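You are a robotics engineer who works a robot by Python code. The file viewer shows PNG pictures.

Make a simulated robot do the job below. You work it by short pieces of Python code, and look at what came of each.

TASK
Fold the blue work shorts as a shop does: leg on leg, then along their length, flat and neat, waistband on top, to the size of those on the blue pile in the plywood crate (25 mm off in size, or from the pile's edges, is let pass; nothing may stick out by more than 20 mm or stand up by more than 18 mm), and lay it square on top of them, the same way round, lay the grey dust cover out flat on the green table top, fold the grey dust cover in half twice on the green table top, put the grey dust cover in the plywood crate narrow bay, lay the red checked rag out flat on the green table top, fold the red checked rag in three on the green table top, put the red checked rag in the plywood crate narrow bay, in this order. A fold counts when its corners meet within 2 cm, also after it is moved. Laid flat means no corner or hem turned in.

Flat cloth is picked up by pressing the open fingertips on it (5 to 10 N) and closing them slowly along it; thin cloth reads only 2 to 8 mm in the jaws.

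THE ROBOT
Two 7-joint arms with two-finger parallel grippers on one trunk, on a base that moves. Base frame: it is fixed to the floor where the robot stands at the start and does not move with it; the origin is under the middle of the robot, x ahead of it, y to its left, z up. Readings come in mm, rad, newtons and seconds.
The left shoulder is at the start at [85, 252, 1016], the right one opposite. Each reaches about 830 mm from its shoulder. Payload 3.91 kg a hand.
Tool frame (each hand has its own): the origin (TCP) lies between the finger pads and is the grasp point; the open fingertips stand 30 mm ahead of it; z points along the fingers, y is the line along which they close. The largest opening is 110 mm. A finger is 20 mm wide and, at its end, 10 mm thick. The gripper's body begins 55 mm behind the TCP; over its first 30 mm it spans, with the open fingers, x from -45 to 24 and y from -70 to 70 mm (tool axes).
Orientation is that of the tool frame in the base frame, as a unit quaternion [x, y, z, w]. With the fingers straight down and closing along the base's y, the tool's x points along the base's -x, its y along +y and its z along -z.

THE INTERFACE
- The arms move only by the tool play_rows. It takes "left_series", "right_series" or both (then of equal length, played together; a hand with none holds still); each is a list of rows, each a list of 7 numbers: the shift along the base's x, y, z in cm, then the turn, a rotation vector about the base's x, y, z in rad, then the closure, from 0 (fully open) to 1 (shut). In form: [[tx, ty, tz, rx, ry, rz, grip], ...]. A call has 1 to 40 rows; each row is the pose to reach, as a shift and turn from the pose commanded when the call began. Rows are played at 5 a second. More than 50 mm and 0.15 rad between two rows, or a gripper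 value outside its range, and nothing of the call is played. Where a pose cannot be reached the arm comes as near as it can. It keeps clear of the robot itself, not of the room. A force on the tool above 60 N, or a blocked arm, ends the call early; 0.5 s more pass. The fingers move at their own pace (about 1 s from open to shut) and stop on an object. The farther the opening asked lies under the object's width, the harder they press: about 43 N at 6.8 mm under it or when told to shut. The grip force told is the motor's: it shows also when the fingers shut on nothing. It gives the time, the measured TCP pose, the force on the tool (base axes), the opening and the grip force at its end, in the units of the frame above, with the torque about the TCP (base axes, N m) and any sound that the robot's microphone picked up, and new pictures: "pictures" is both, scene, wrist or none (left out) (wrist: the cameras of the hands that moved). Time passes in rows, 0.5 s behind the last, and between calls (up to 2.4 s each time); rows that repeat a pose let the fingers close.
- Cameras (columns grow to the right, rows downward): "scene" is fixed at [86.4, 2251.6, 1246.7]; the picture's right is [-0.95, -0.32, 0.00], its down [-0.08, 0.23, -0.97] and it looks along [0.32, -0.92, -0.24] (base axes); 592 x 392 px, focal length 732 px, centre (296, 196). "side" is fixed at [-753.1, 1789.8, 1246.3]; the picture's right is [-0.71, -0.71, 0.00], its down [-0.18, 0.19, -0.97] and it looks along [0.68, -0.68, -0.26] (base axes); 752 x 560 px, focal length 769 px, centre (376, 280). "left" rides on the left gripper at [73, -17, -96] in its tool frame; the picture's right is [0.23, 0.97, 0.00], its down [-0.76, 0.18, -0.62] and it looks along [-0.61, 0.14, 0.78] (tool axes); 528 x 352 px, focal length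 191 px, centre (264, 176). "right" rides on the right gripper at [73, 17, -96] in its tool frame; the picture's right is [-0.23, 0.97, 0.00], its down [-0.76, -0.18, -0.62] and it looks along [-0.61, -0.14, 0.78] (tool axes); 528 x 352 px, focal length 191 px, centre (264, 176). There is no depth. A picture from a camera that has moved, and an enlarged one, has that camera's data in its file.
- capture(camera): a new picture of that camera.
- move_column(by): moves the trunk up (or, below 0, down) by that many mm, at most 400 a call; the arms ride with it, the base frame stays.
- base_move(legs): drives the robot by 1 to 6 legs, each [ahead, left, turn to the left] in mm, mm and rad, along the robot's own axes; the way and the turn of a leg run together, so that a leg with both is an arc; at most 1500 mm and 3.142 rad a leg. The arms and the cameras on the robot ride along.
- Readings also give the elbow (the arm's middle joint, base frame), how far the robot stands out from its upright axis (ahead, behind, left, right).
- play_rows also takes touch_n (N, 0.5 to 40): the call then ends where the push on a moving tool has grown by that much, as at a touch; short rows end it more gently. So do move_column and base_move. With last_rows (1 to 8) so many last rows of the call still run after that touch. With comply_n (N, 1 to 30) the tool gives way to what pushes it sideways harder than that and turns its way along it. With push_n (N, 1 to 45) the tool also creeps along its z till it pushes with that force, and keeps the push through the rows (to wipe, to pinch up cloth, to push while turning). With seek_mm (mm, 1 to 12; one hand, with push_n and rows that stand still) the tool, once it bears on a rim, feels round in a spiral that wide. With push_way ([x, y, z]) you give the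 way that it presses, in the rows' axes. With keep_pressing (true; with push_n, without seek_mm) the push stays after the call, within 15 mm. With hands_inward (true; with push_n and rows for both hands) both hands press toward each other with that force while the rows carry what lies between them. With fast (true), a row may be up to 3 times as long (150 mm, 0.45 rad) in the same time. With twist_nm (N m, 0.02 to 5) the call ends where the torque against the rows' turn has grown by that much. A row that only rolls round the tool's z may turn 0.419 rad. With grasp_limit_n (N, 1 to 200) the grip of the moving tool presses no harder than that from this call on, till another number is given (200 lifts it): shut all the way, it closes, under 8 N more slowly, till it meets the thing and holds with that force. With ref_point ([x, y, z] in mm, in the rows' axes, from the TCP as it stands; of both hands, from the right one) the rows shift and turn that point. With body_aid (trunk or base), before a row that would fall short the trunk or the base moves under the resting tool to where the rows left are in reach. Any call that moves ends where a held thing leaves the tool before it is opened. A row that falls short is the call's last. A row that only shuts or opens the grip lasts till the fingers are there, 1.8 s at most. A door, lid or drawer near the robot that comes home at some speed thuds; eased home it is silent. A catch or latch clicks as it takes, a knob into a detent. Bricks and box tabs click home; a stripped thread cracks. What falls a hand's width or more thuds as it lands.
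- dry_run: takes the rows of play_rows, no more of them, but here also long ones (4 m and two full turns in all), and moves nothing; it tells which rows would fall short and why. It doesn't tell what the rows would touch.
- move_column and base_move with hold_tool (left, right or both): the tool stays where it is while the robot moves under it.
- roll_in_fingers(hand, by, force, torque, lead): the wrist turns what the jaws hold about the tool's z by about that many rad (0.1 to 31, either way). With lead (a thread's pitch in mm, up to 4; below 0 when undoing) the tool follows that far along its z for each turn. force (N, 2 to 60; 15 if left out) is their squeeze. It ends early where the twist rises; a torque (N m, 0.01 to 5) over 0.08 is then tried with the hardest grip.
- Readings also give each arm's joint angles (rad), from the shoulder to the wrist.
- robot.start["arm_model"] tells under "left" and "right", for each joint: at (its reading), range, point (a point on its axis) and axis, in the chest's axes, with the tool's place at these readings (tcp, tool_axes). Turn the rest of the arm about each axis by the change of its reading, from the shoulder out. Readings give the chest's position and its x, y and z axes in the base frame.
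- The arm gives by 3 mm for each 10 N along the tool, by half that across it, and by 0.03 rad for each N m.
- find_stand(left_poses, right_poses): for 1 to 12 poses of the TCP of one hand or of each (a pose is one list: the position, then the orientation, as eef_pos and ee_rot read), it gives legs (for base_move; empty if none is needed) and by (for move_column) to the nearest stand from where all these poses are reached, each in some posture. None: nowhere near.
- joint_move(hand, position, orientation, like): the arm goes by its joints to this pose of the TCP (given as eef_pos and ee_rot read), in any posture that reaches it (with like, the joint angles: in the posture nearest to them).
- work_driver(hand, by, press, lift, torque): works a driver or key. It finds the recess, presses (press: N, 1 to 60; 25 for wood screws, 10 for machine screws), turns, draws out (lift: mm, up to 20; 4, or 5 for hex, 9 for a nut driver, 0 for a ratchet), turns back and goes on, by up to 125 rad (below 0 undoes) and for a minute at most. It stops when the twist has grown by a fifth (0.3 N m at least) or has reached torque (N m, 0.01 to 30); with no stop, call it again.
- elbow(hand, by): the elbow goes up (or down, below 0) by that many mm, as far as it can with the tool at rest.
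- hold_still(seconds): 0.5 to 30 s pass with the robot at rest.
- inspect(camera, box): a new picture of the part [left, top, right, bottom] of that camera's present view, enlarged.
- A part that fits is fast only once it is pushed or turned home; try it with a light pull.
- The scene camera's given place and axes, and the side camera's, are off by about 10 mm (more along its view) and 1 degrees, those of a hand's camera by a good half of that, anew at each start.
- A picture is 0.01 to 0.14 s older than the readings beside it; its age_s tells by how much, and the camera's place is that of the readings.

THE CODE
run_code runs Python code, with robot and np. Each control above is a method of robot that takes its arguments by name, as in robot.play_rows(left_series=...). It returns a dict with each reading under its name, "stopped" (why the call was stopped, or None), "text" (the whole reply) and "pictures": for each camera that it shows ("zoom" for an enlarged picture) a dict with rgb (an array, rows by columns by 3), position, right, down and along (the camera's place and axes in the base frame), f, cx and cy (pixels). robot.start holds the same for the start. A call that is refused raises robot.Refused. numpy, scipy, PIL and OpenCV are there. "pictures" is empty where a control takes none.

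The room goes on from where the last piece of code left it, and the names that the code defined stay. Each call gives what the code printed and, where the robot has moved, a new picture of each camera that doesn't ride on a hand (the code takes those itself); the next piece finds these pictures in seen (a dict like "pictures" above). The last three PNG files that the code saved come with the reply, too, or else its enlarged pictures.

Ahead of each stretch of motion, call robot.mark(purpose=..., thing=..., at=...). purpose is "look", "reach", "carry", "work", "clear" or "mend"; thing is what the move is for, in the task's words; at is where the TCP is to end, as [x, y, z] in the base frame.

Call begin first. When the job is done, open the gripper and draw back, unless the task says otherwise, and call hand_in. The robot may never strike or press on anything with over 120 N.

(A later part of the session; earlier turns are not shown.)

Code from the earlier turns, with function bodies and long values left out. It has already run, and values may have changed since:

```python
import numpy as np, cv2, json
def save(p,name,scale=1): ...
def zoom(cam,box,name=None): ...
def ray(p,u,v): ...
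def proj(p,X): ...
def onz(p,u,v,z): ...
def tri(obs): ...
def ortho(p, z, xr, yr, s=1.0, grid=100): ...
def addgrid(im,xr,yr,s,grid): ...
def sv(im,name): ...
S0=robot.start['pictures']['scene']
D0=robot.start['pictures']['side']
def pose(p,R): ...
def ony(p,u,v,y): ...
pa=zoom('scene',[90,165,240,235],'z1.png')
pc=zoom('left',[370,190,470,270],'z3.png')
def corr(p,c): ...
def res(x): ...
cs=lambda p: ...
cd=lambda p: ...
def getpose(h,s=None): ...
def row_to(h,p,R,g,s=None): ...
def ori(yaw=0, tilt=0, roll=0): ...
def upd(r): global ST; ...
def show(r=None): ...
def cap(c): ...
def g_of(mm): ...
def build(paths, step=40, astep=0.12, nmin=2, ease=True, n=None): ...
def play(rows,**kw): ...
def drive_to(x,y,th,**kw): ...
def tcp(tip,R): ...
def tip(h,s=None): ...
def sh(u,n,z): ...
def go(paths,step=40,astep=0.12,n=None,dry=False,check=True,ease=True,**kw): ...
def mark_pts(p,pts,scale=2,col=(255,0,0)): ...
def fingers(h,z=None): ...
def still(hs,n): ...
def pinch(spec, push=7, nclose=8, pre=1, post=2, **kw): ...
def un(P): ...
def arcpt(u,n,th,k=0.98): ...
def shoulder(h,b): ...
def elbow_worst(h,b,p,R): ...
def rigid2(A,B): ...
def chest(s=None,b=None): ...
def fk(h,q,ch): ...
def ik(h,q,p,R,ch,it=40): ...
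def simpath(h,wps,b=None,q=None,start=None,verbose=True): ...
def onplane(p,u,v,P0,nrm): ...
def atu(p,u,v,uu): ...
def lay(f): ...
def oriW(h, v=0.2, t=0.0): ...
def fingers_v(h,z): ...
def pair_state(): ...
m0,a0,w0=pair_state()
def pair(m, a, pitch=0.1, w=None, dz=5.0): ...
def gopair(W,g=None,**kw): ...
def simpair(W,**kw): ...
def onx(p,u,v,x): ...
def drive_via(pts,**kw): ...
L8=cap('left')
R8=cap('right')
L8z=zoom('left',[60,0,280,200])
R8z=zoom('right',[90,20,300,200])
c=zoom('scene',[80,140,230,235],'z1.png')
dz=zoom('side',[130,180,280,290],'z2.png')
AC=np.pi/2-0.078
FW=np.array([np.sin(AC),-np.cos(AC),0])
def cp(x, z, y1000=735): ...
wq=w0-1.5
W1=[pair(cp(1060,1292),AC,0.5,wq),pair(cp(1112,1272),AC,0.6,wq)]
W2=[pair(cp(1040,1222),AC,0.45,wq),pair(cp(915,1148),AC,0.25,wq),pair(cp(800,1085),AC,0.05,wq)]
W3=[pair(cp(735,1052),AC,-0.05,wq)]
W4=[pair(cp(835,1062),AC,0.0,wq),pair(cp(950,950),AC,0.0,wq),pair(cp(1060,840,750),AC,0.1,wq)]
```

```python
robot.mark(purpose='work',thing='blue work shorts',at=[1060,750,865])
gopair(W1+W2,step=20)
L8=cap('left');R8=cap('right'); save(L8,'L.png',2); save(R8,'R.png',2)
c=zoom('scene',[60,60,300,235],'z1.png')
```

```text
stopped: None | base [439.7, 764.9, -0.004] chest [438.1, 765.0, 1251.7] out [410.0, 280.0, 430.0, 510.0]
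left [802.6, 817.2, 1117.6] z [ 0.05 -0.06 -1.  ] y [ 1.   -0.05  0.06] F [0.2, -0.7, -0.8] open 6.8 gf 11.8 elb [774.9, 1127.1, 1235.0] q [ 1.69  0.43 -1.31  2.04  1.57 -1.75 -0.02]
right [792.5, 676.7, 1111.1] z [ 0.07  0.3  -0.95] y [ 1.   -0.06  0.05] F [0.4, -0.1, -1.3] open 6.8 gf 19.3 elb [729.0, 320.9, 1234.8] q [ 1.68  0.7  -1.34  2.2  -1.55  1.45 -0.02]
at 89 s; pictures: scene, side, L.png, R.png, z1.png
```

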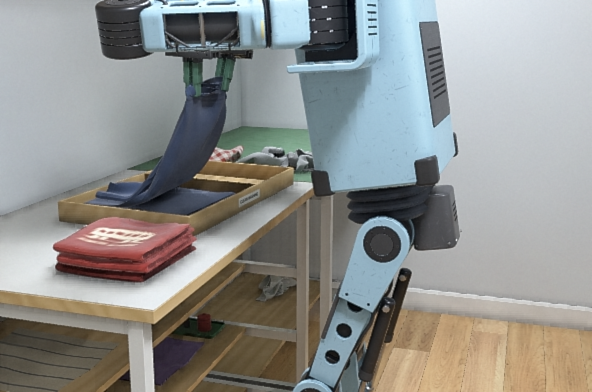

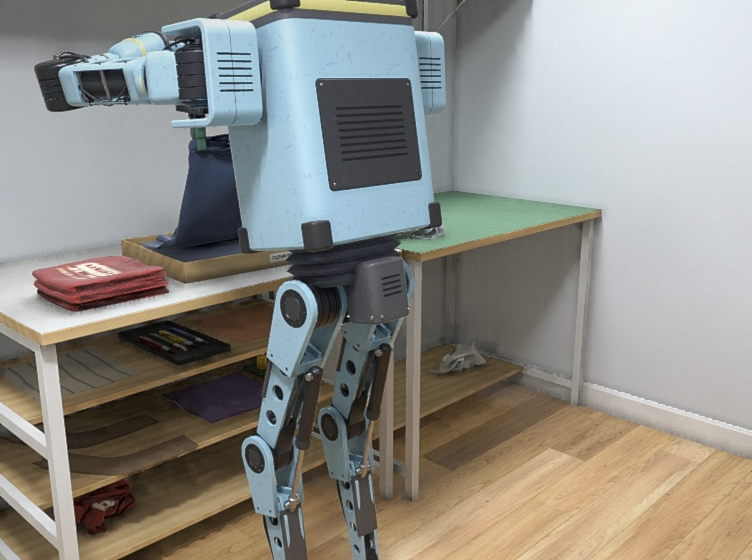

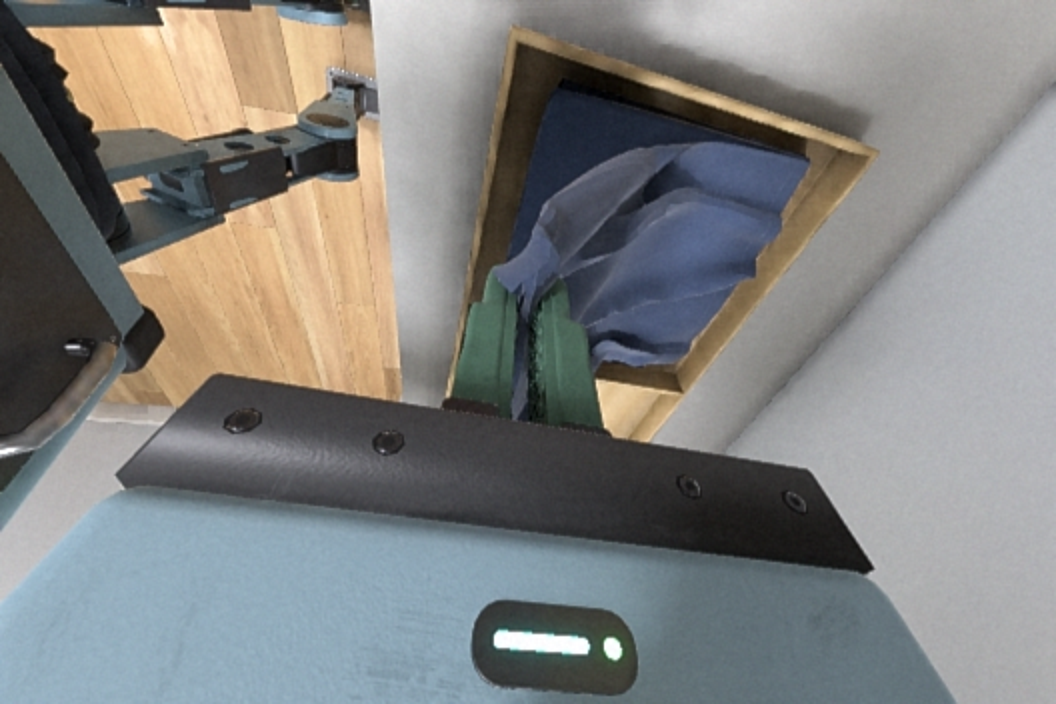

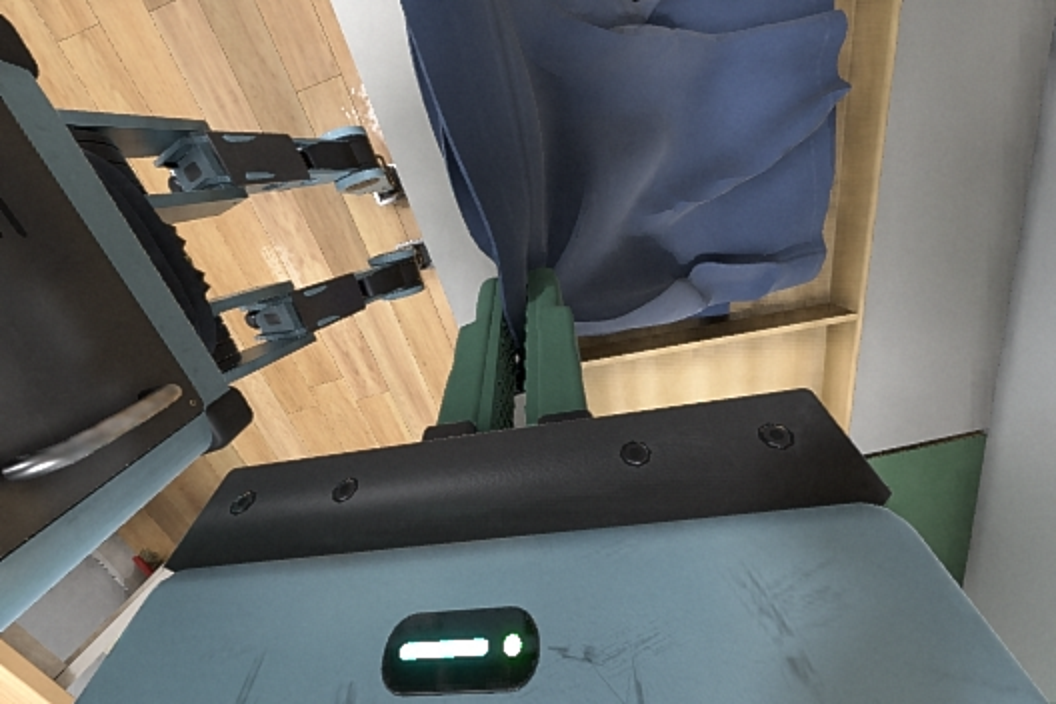

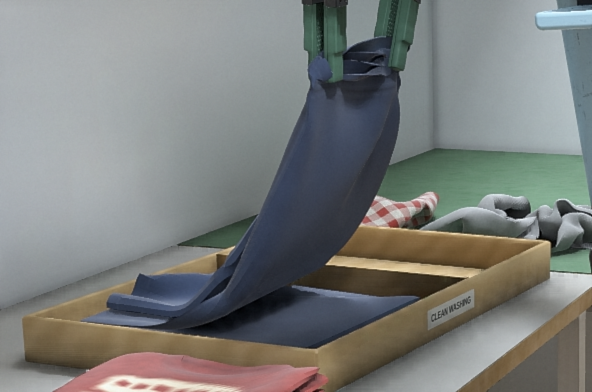

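```python
L8z=zoom('left',[230,0,450,210]);R8z=zoom('right',[240,0,460,200])
sv(np.hstack([ortho(L8z,812,(720,1180),(450,950),1.2,50),ortho(R8z,812,(720,1180),(450,950),1.2,50)]),'o1.png')
save(L8z,'L.png',2)
c=zoom('scene',[80,150,200,230],'z1.png')
```

```text
at 89 s; pictures: o1.png, L.png, z1.png
```

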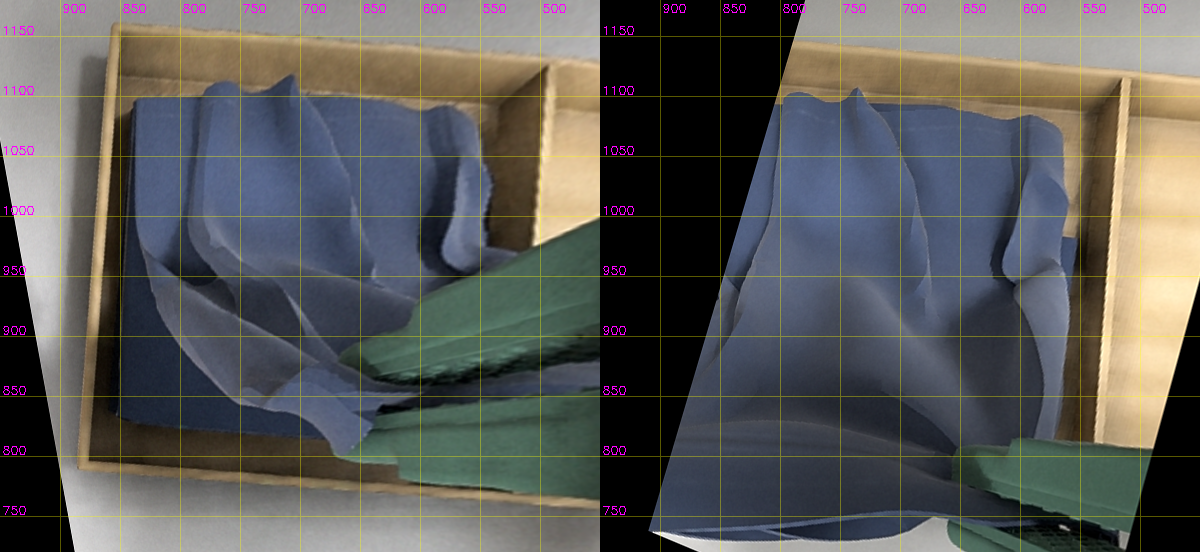

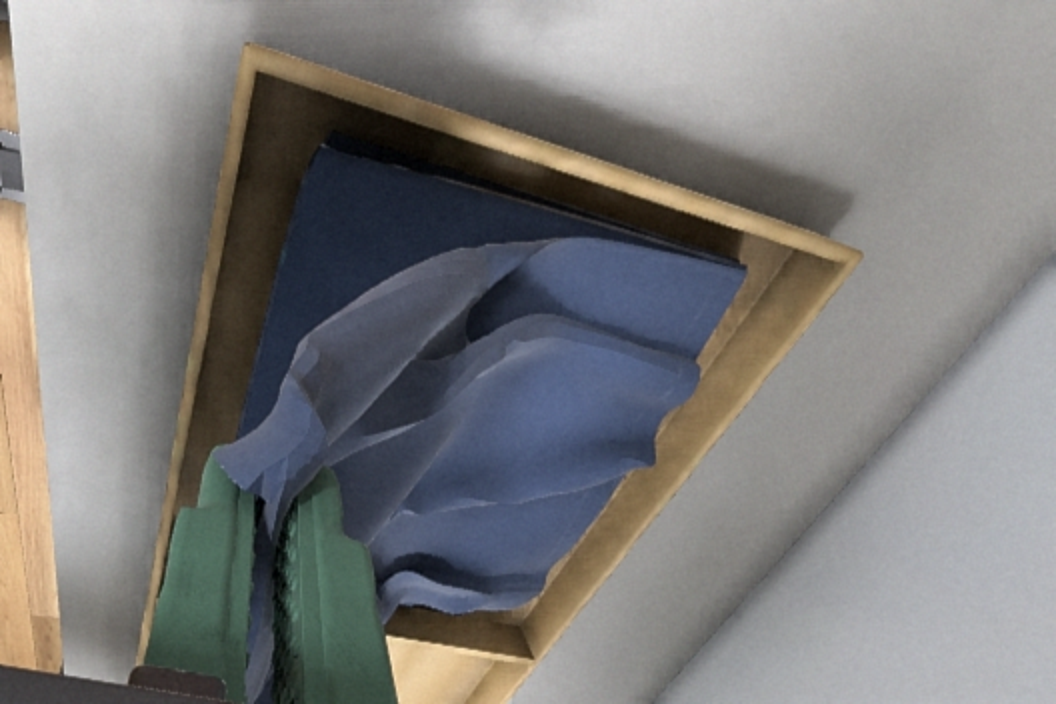

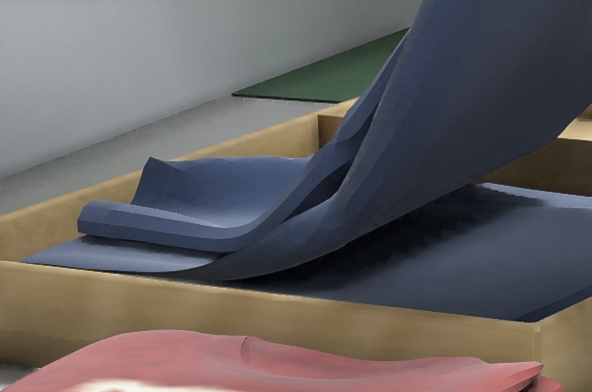

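```python
robot.mark(purpose='mend',thing='blue work shorts',at=[700,760,825])
drive_to(350,750,0,hold_tool='both')
W5=[pair(cp(765,970),AC,0.12,wq),pair(cp(712,880),AC,0.25,wq),pair(cp(700,806),AC,0.35,wq)]
simpair(W5); gopair(W5,dry=True)
print('white table edge',onz(L8,375/2,50/2,778),onz(L8,400/2,390/2,778))
```

```text
stopped: None | base [354.5, 748.5, 0.001] chest [349.3, 750.5, 1251.8] out [500.0, 280.0, 430.0, 480.0]
left [803.9, 817.0, 1117.6] z [ 0.05 -0.06 -1.  ] y [ 1.   -0.05  0.05] F [0.2, -0.5, -0.8] open 6.8 gf 12.4 elb [685.9, 1108.0, 1235.8] q [ 1.69  0.41 -1.31  1.72  1.52 -1.74 -0.33]
right [793.7, 676.9, 1111.0] z [ 0.06  0.3  -0.95] y [ 1.   -0.05  0.05] F [0.2, 0.1, -1.4] open 6.8 gf 19.8 elb [663.0, 342.1, 1232.1] q [ 1.68  0.57 -1.34  1.85 -1.55  1.46 -0.25]
left q [ 1.19  0.52 -1.76  2.04  0.56 -1.36  0.06] min margin 0.31 j6 err 0 elbow [ 624. 1142. 1082.] min y 1115 z 1082
right q [ 1.14  0.6  -1.75  2.08 -2.67  1.13  0.14] min margin 0.19 j5 err 0 elbow [ 603.  334. 1076.] min y 324 z 1076
DRY 9 every row is in reach
white table edge [674.783 847.507 778.   ] [678.229 402.986 778.   ]
at 91 s; pictures: scene, side
```

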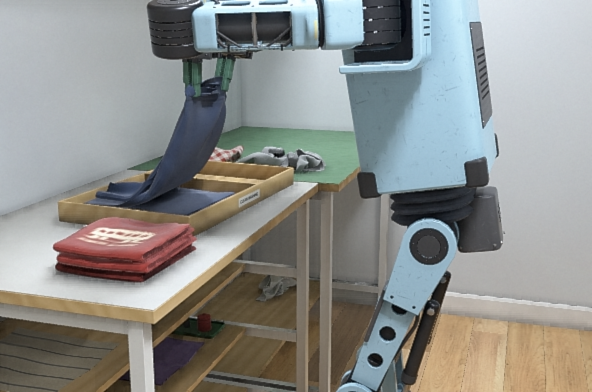

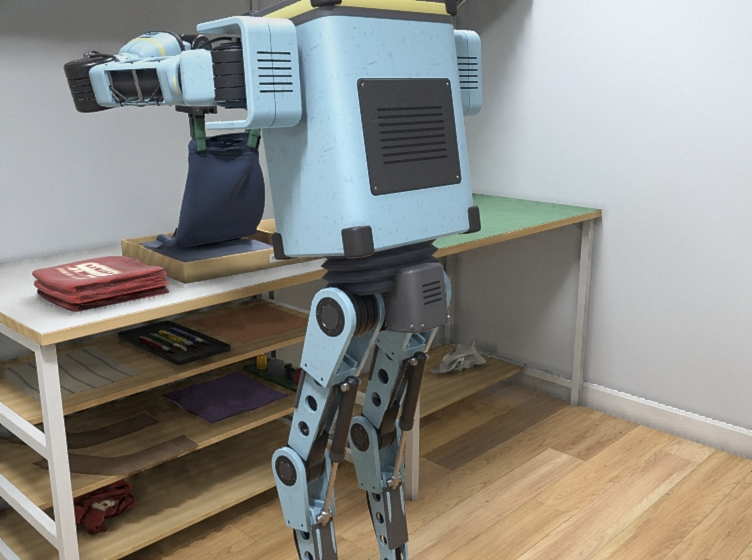

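```python
W5=[pair(cp(765,970,745),AC,0.12,wq),pair(cp(712,880,758),AC,0.25,wq),pair(cp(703,822,762),AC,0.35,wq)]
gopair(W5,step=20)
L9=cap('left');R9=cap('right'); save(L9,'L.png',2); save(R9,'R.png',2)
c=zoom('scene',[80,130,280,250],'z1.png')
```

```text
stopped: None | base [354.5, 748.5, 0.001] chest [349.2, 750.4, 1251.9] out [380.0, 280.0, 490.0, 460.0]
left [697.7, 852.2, 853.2] z [ 0.33 -0.08 -0.94] y [ 0.94 -0.05  0.34] F [0.2, -1.0, -0.9] open 6.8 gf 12.0 elb [611.8, 1169.0, 1091.0] q [ 1.19  0.61 -1.7   2.11  0.59 -1.37  0.  ]
right [687.4, 711.9, 847.0] z [ 0.34  0.28 -0.9 ] y [ 0.94 -0.05  0.34] F [-0.4, 0.5, 0.1] open 6.8 gf 19.3 elb [617.0, 354.9, 1076.1] q [ 1.16  0.53 -1.73  2.07 -2.64  1.18  0.16]
at 95 s; pictures: scene, side, L.png, R.png, z1.png
```

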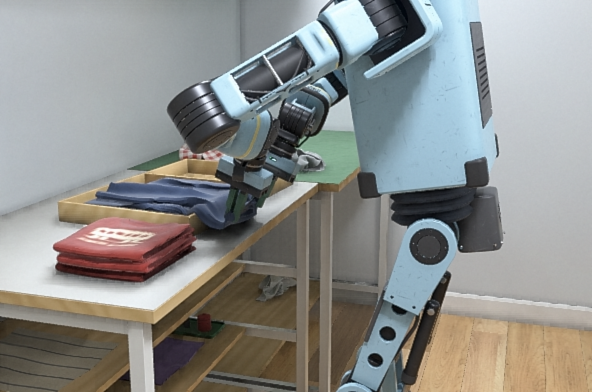

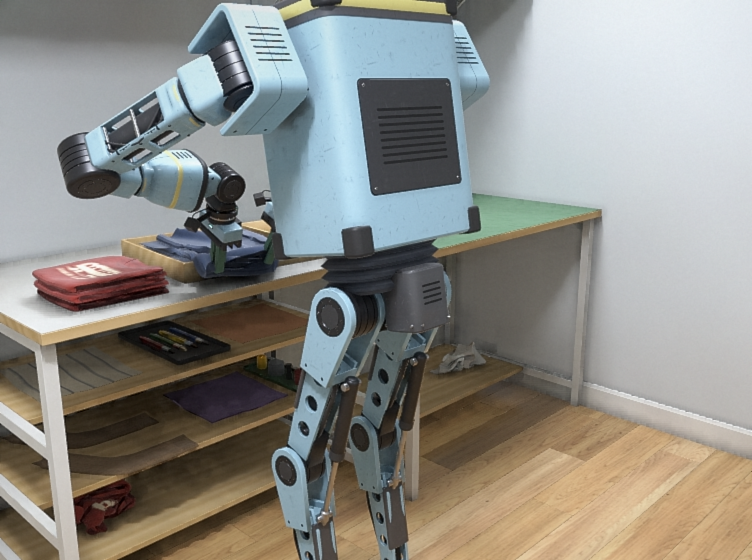

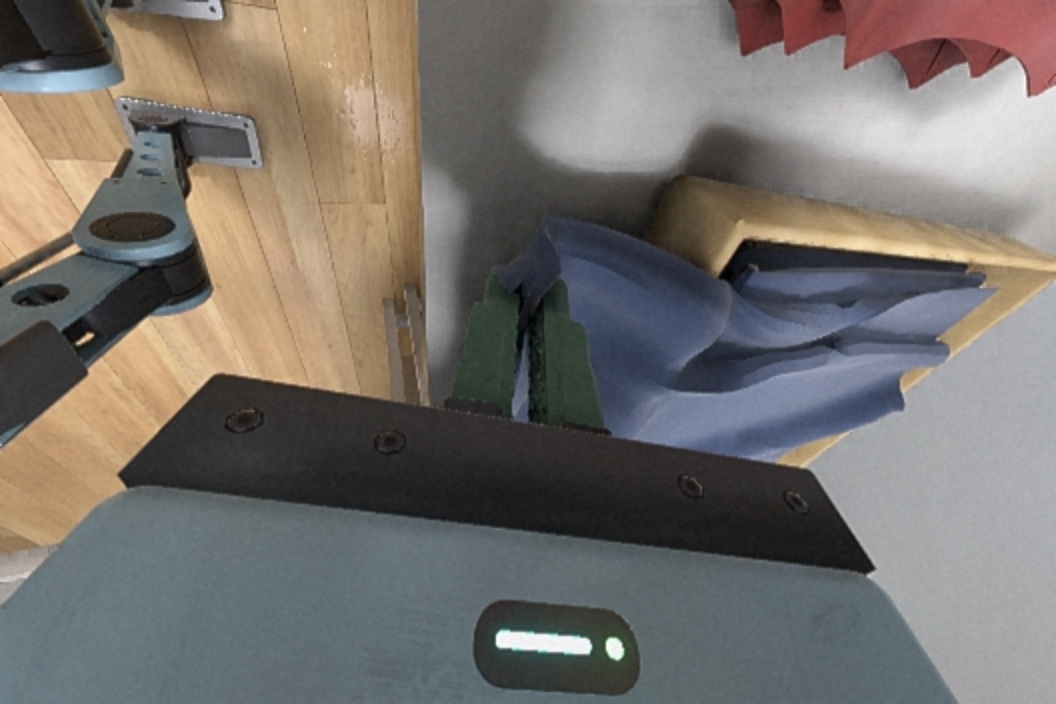

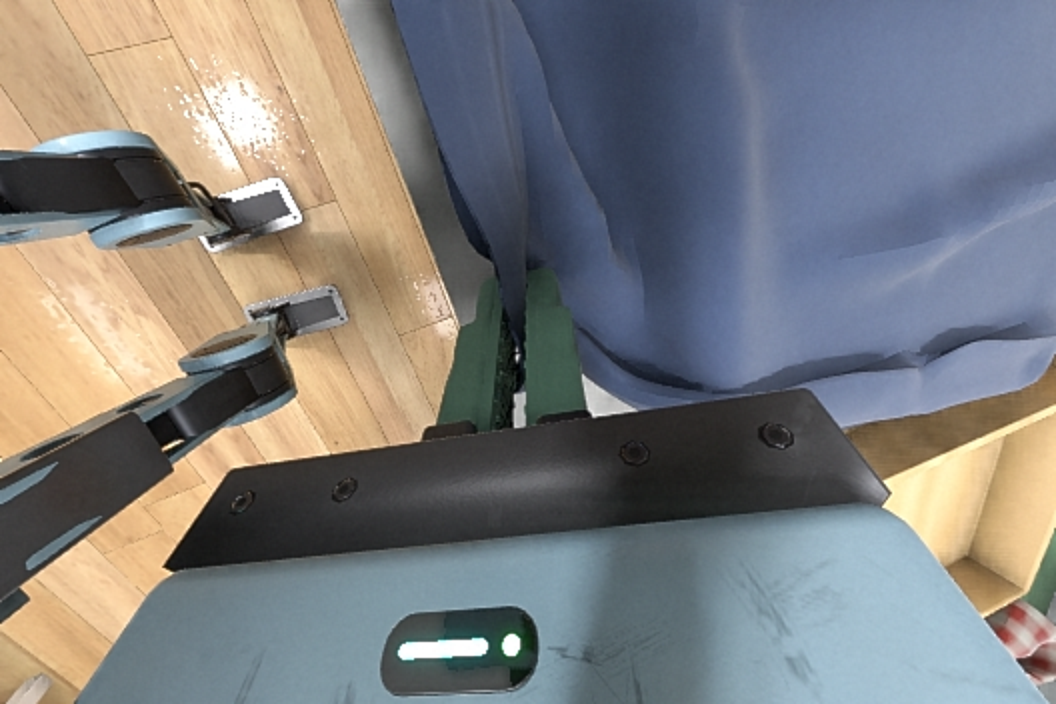

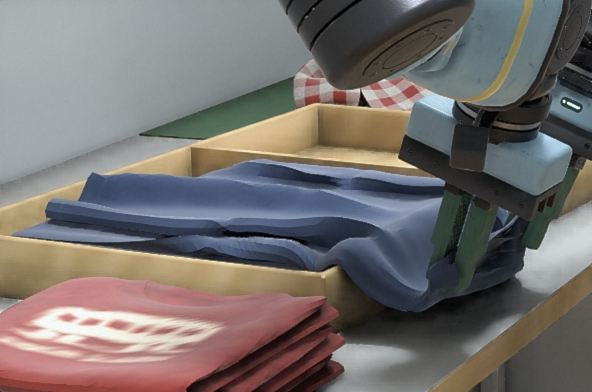

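```python
gopair([pair(cp(692,806,762),AC,0.42,wq)],step=10)
gopair([pair(cp(690,808,762),AC,0.42,wq)],g=g_of(30),n=3)
gopair([pair(cp(664,850,762),AC,0.42,wq+10),pair(cp(680,930,762),AC,0.3,wq+60)],g=g_of(40),step=25)
L9=cap('left');R9=cap('right'); save(L9,'L.png',2); save(R9,'R.png',2)
c=zoom('scene',[80,130,280,250],'z1.png')
```

```text
stopped: None | base [354.5, 748.5, 0.001] chest [348.8, 750.4, 1252.2] out [360.0, 280.0, 490.0, 460.0]
left [684.8, 853.8, 835.2] z [ 0.41 -0.08 -0.91] y [ 0.91 -0.05  0.41] F [0.9, -1.2, -0.6] open 6.8 gf 11.5 elb [600.2, 1170.1, 1075.1] q [ 1.13  0.62 -1.75  2.13  0.4  -1.37  0.06]
right [674.5, 713.2, 830.0] z [ 0.4   0.27 -0.88] y [ 0.91 -0.05  0.4 ] F [0.0, 0.5, 0.0] open 6.8 gf 19.1 elb [609.1, 360.9, 1062.9] q [ 1.12  0.51 -1.78  2.07 -2.8   1.21  0.23]
stopped: None | base [354.5, 748.5, 0.001] chest [349.1, 750.4, 1252.1] out [360.0, 280.0, 490.0, 460.0]
left [683.4, 853.9, 838.0] z [ 0.4  -0.08 -0.91] y [ 0.91 -0.05  0.4 ] F [-0.1, -0.3, 0.2] open 29.9 gf 0.1 elb [603.9, 1171.1, 1080.0] q [ 1.15  0.62 -1.77  2.14  0.42 -1.37  0.08]
right [674.2, 712.3, 830.5] z [ 0.4   0.27 -0.88] y [ 0.91 -0.05  0.4 ] F [0.0, 0.0, -0.3] open 29.9 gf 0.0 elb [609.2, 360.1, 1063.1] q [ 1.12  0.52 -1.78  2.08 -2.79  1.21  0.23]
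stopped: None | base [354.5, 748.5, 0.001] chest [349.4, 750.3, 1251.9] out [360.0, 280.0, 520.0, 490.0]
left [678.8, 884.2, 961.3] z [ 0.29 -0.08 -0.95] y [ 0.95 -0.06  0.3 ] F [-0.1, -0.2, 0.0] open 40.0 gf 0.1 elb [613.0, 1207.1, 1147.2] q [ 1.36  0.75 -1.57  2.38  0.88 -1.53 -0.01]
right [662.6, 683.5, 955.3] z [ 0.29  0.28 -0.91] y [ 0.96 -0.06  0.29] F [0.0, 0.1, -0.2] open 40.0 gf 0.1 elb [626.0, 322.0, 1126.9] q [ 1.32  0.64 -1.6   2.37 -2.37  1.38  0.19]
at 99 s; pictures: scene, side, L.png, R.png, z1.png
```

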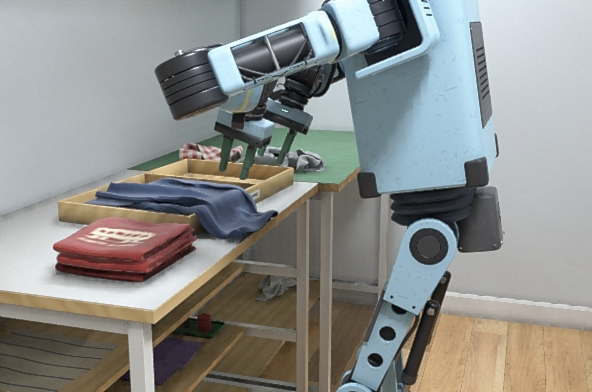

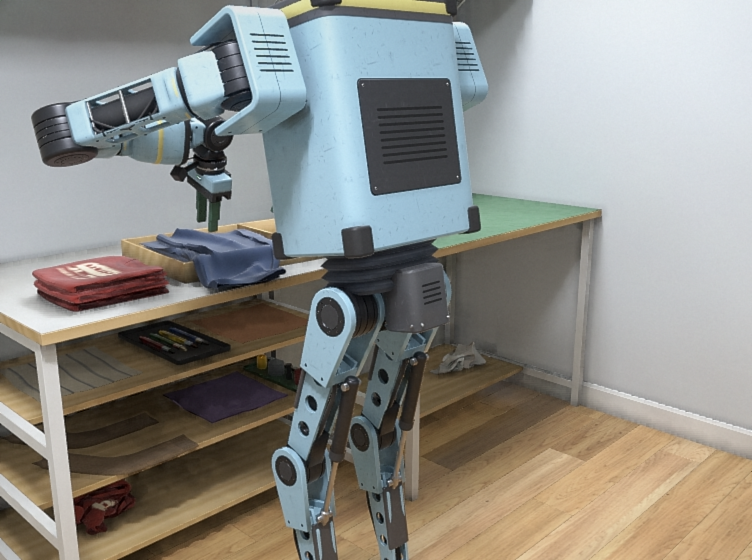

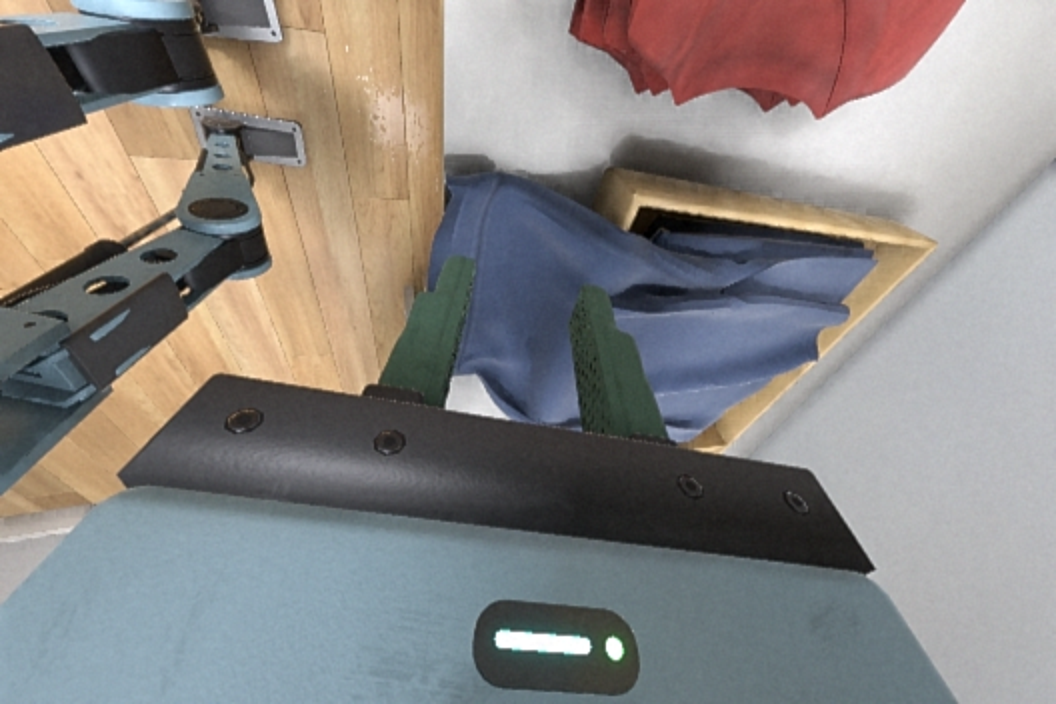

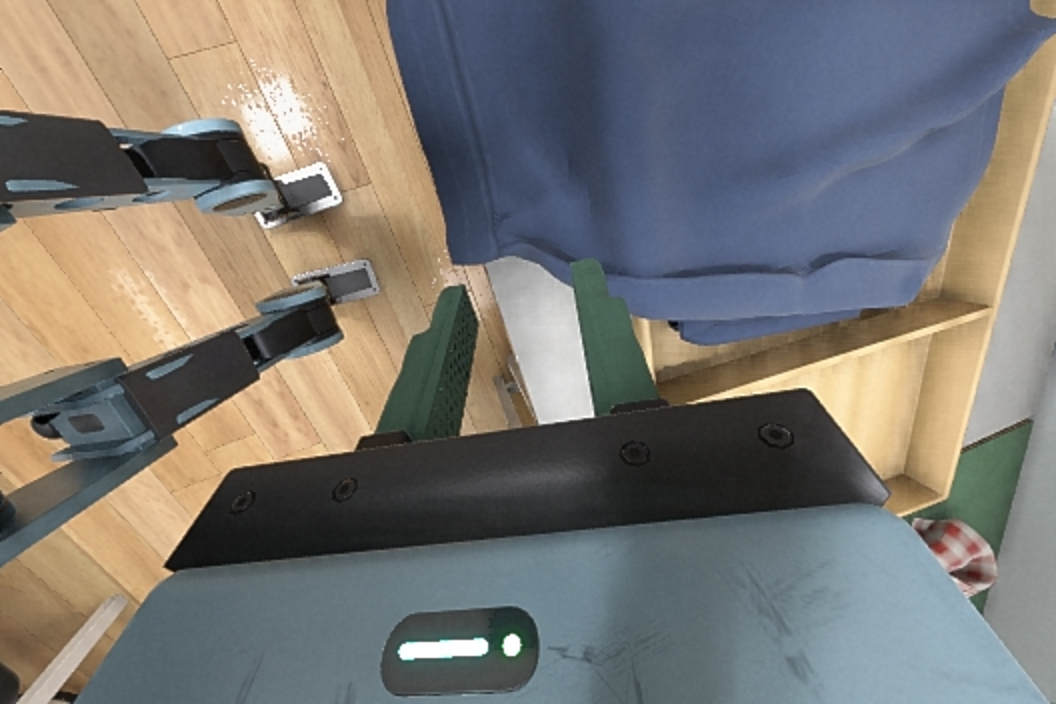

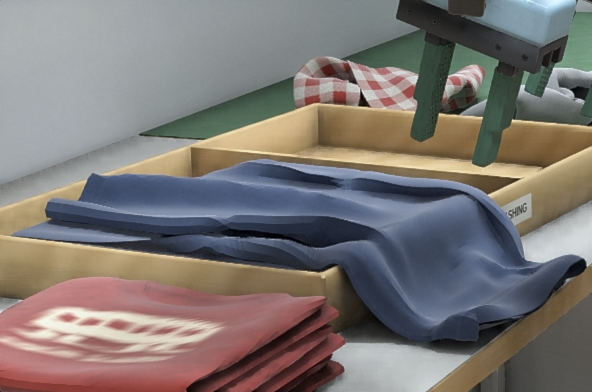

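```python
robot.mark(purpose='mend',thing='blue work shorts',at=[1070,790,845])
pL_=(np.array([850,870,1140.]),ori(-1.45)); pR_=(np.array([820,620,1140.]),ori(-0.3))
simpath('left',[pL_]);simpath('right',[pR_])
go({'left':[(*pL_,g_of(60))],'right':[(*pR_,g_of(60))]})
L9z=zoom('left',[110,0,420,215]);R9z=zoom('right',[130,0,450,215])
save(L9z,'L.png',2);save(R9z,'R.png',2)
sv(np.hstack([ortho(L9z,815,(620,1180),(470,950),1.2,50),ortho(R9z,815,(620,1180),(470,950),1.2,50)]),'o1.png')
```

```text
left q [ 1.75  0.44 -1.32  1.52  1.56 -1.82 -0.37] min margin 0.19 j6 err 0 elbow [ 683. 1118. 1255.] min y 1118 z 1165
right q [ 1.87  0.53 -1.48  1.67 -1.46  1.71 -1.69] min margin 0.18 j4 err 0 elbow [ 668.  355. 1285.] min y 312 z 1154
stopped: None | base [354.4, 748.6, 0.001] chest [348.9, 750.5, 1252.1] out [550.0, 280.0, 440.0, 460.0]
left [849.7, 870.4, 1139.8] z [-0.    0.01 -1.  ] y [ 0.99  0.12 -0.  ] F [-0.2, -0.4, 0.0] open 60.8 gf 0.1 elb [681.9, 1119.0, 1264.9] q [ 1.79  0.45 -1.38  1.52  1.59 -1.79 -0.37]
right [820.0, 620.5, 1139.9] z [ 0.  0. -1.] y [0.29 0.96 0.  ] F [-0.5, 0.1, -0.3] open 59.4 gf 0.1 elb [669.1, 355.0, 1281.0] q [ 1.85  0.53 -1.46  1.67 -1.47  1.72 -1.69]
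at 102 s; pictures: scene, side, L.png, R.png, o1.png
```

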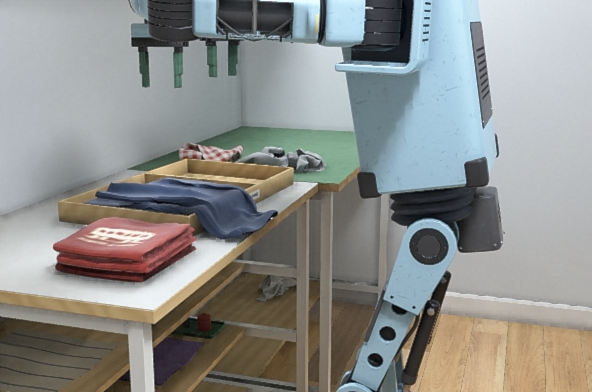

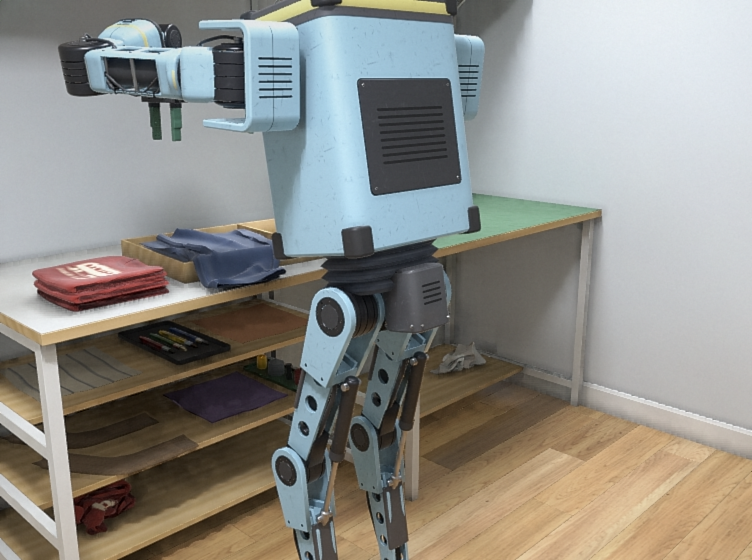

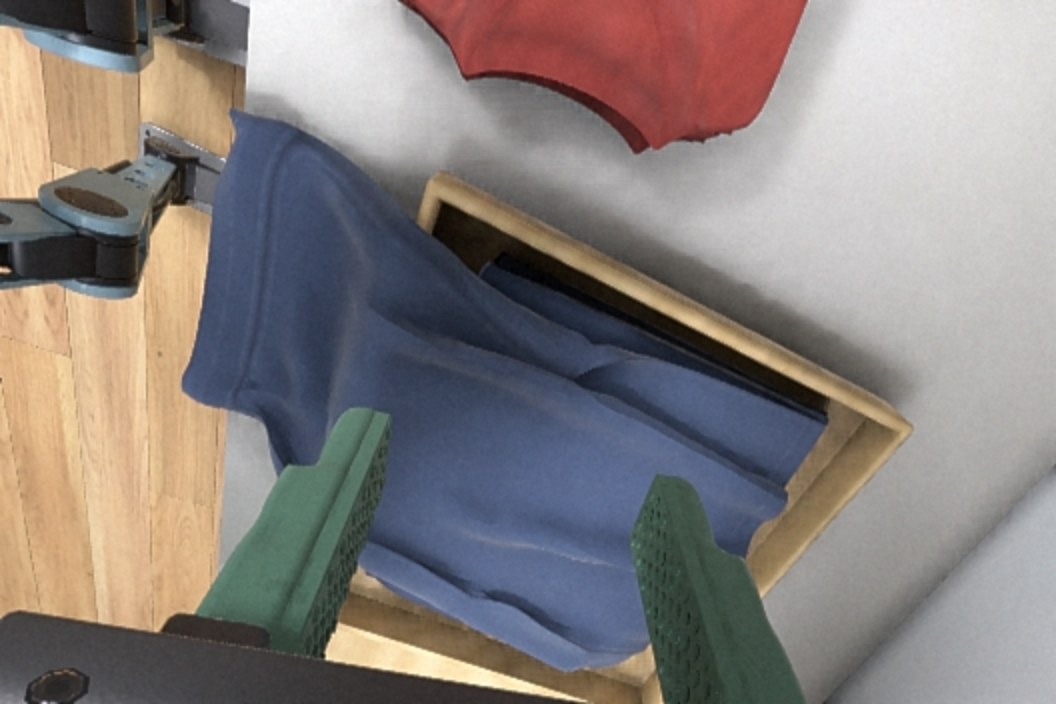

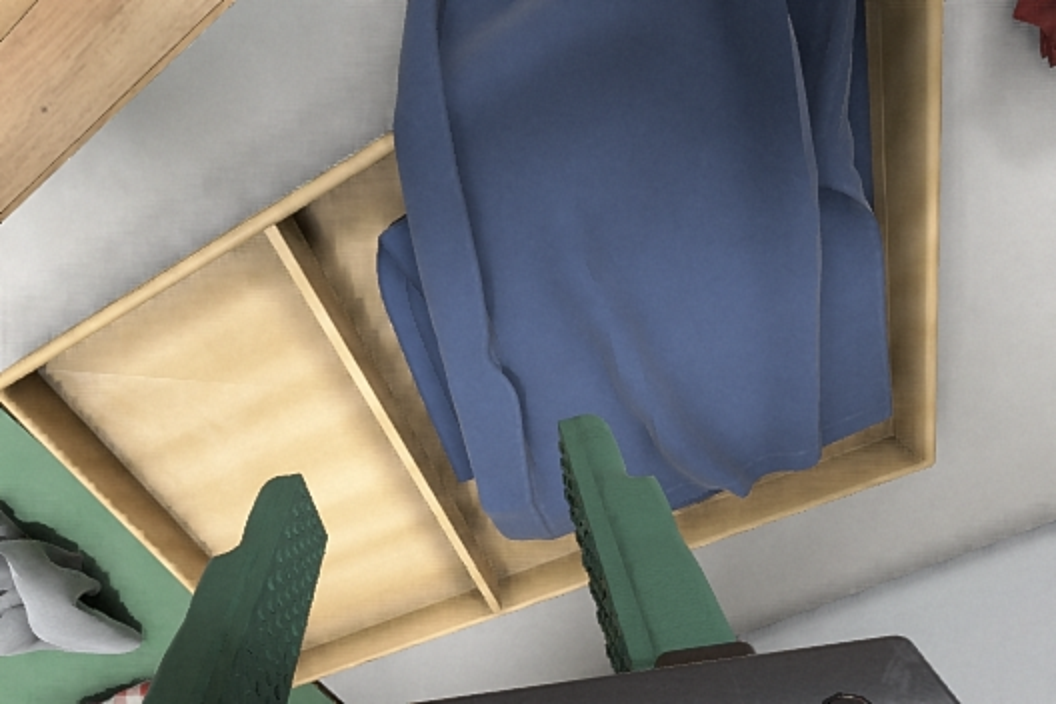

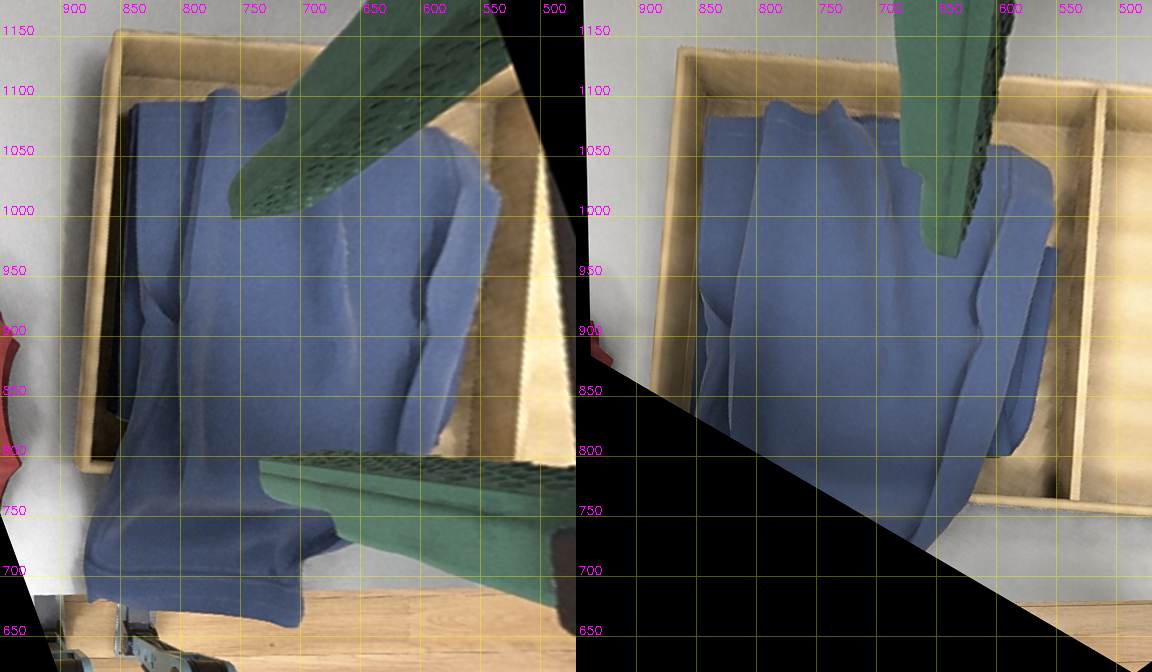

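```python
r=upd(robot.move_column(by=-200)); show()
YC=-0.078
RLh=ori(YC,0.42,0.08); RRh=ori(YC-0.1,0.25,0.05)
tL=np.array([1040,783,870.]); tR=np.array([930,630,885.])
simpath('left',[(tcp(tL,RLh),RLh),(tcp(tL+[10,45,-55],RLh),RLh)]); simpath('right',[(tcp(tR,RRh),RRh),(tcp(tR+[60,-70,-70],RRh),RRh)])
go({'left':[(tcp(tL,RLh),RLh,g_of(42))],'right':[(tcp(tR,RRh),RRh,g_of(30))]},dry=True)
```

```text
stopped: None | base [354.4, 748.5, 0.001] chest [418.1, 750.4, 1050.1] out [550.0, 320.0, 450.0, 470.0]
left [850.1, 870.2, 941.6] z [-0.  0. -1.] y [0.99 0.12 0.  ] F [0.0, -0.4, 0.2] open 60.8 gf 0.0 elb [742.8, 1128.0, 1002.0] q [ 1.99  0.47 -1.08  1.8   1.51 -2.01 -0.17]
right [820.4, 620.3, 941.4] z [ 0.  0. -1.] y [0.29 0.96 0.  ] F [-0.3, -0.3, 0.2] open 59.4 gf 0.1 elb [731.9, 349.8, 1011.1] q [ 2.02  0.54 -1.11  1.93 -1.55  1.97 -1.48]
left q [ 1.89  0.21 -1.19  1.24  0.84 -1.56  0.84] min margin 0.04 j6 err 0 elbow [ 757. 1045.  962.] min y 1008 z 962
right q [ 1.92  0.58 -1.24  1.53 -1.98  1.59 -2.09] min margin 0.08 j6 err 0 elbow [722. 340. 978.] min y 340 z 978
DRY 14 every row is in reach
at 105 s; pictures: scene, side
```

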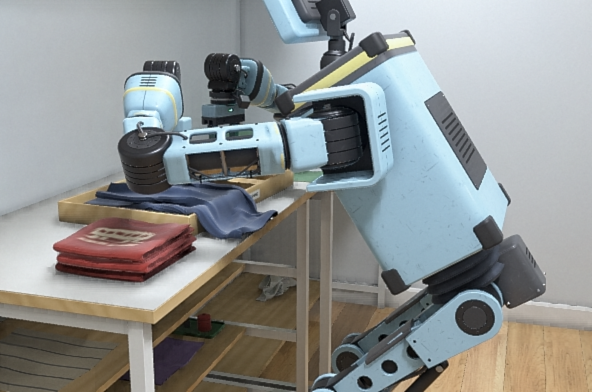

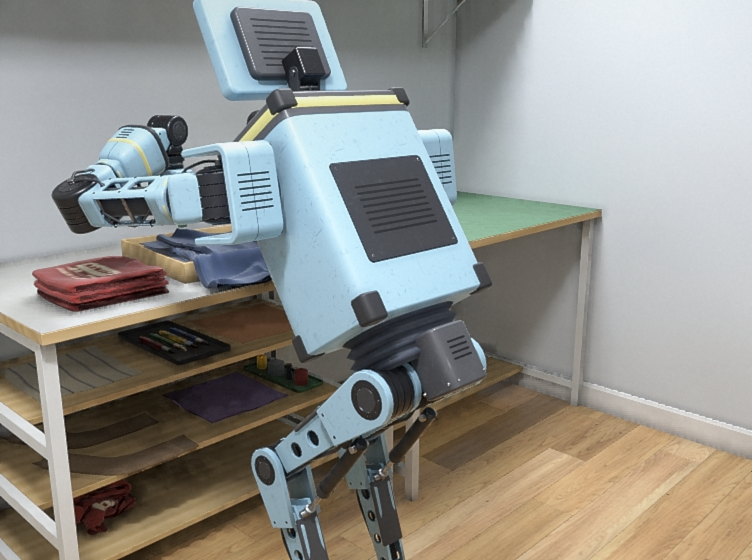

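```python
print('red top',tri([(cs(S0),190,223),(cd(D0),162,267)]),tri([(cs(S0),146,251),(cd(D0),78,281)]))
r=upd(robot.elbow(hand='left',by=70)); show()
go({'left':[(tcp(tL,RLh),RLh,g_of(42))],'right':[(tcp(tR,RRh),RRh,g_of(30))]})
La=cap('left');Ra=cap('right')
sv(mark_pts(La,fingers_v('left',815)),'L.png'); sv(mark_pts(Ra,fingers_v('right',815)),'R.png')
```

```text
red top (array([747.8, 957.7, 838.5]), [0.1, 0.1]) (array([ 740.3, 1151.7,  841.3]), [2.5, 2.5])
stopped: None | base [354.5, 748.5, 0.001] chest [418.2, 750.6, 1051.8] out [550.0, 320.0, 470.0, 470.0]
left [850.2, 870.0, 940.1] z [-0.  0. -1.] y [0.99 0.12 0.  ] F [0.2, -0.6, 0.3] open 60.8 gf 0.1 elb [734.0, 1149.0, 1071.9] q [ 2.25  0.55 -1.42  1.8   1.69 -1.75 -0.18]
right [820.6, 620.4, 940.0] z [-0.  0. -1.] y [ 0.3   0.96 -0.  ] F [0.1, 0.3, 0.0] open 59.4 gf 0.1 elb [731.9, 349.8, 1011.1] q [ 2.01  0.54 -1.12  1.93 -1.56  1.97 -1.48]
stopped: None | base [354.5, 748.5, 0.001] chest [418.1, 750.5, 1051.5] out [700.0, 320.0, 340.0, 460.0]
left [1026.8, 781.5, 897.6] z [ 0.4   0.05 -0.91] y [0.04 1.   0.07] F [0.1, -0.5, 0.1] open 41.0 gf 0.0 elb [769.0, 1021.0, 1050.0] q [ 2.18  0.15 -1.51  1.18  1.18 -1.47  0.99]
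right [922.3, 630.0, 914.1] z [ 0.26  0.01 -0.97] y [0.16 0.99 0.05] F [-0.1, -0.1, -0.2] open 31.7 gf 0.1 elb [737.0, 358.1, 1041.1] q [ 2.14  0.52 -1.38  1.73 -1.8   1.66 -1.8 ]
at 110 s; pictures: scene, side, L.png, R.png
```

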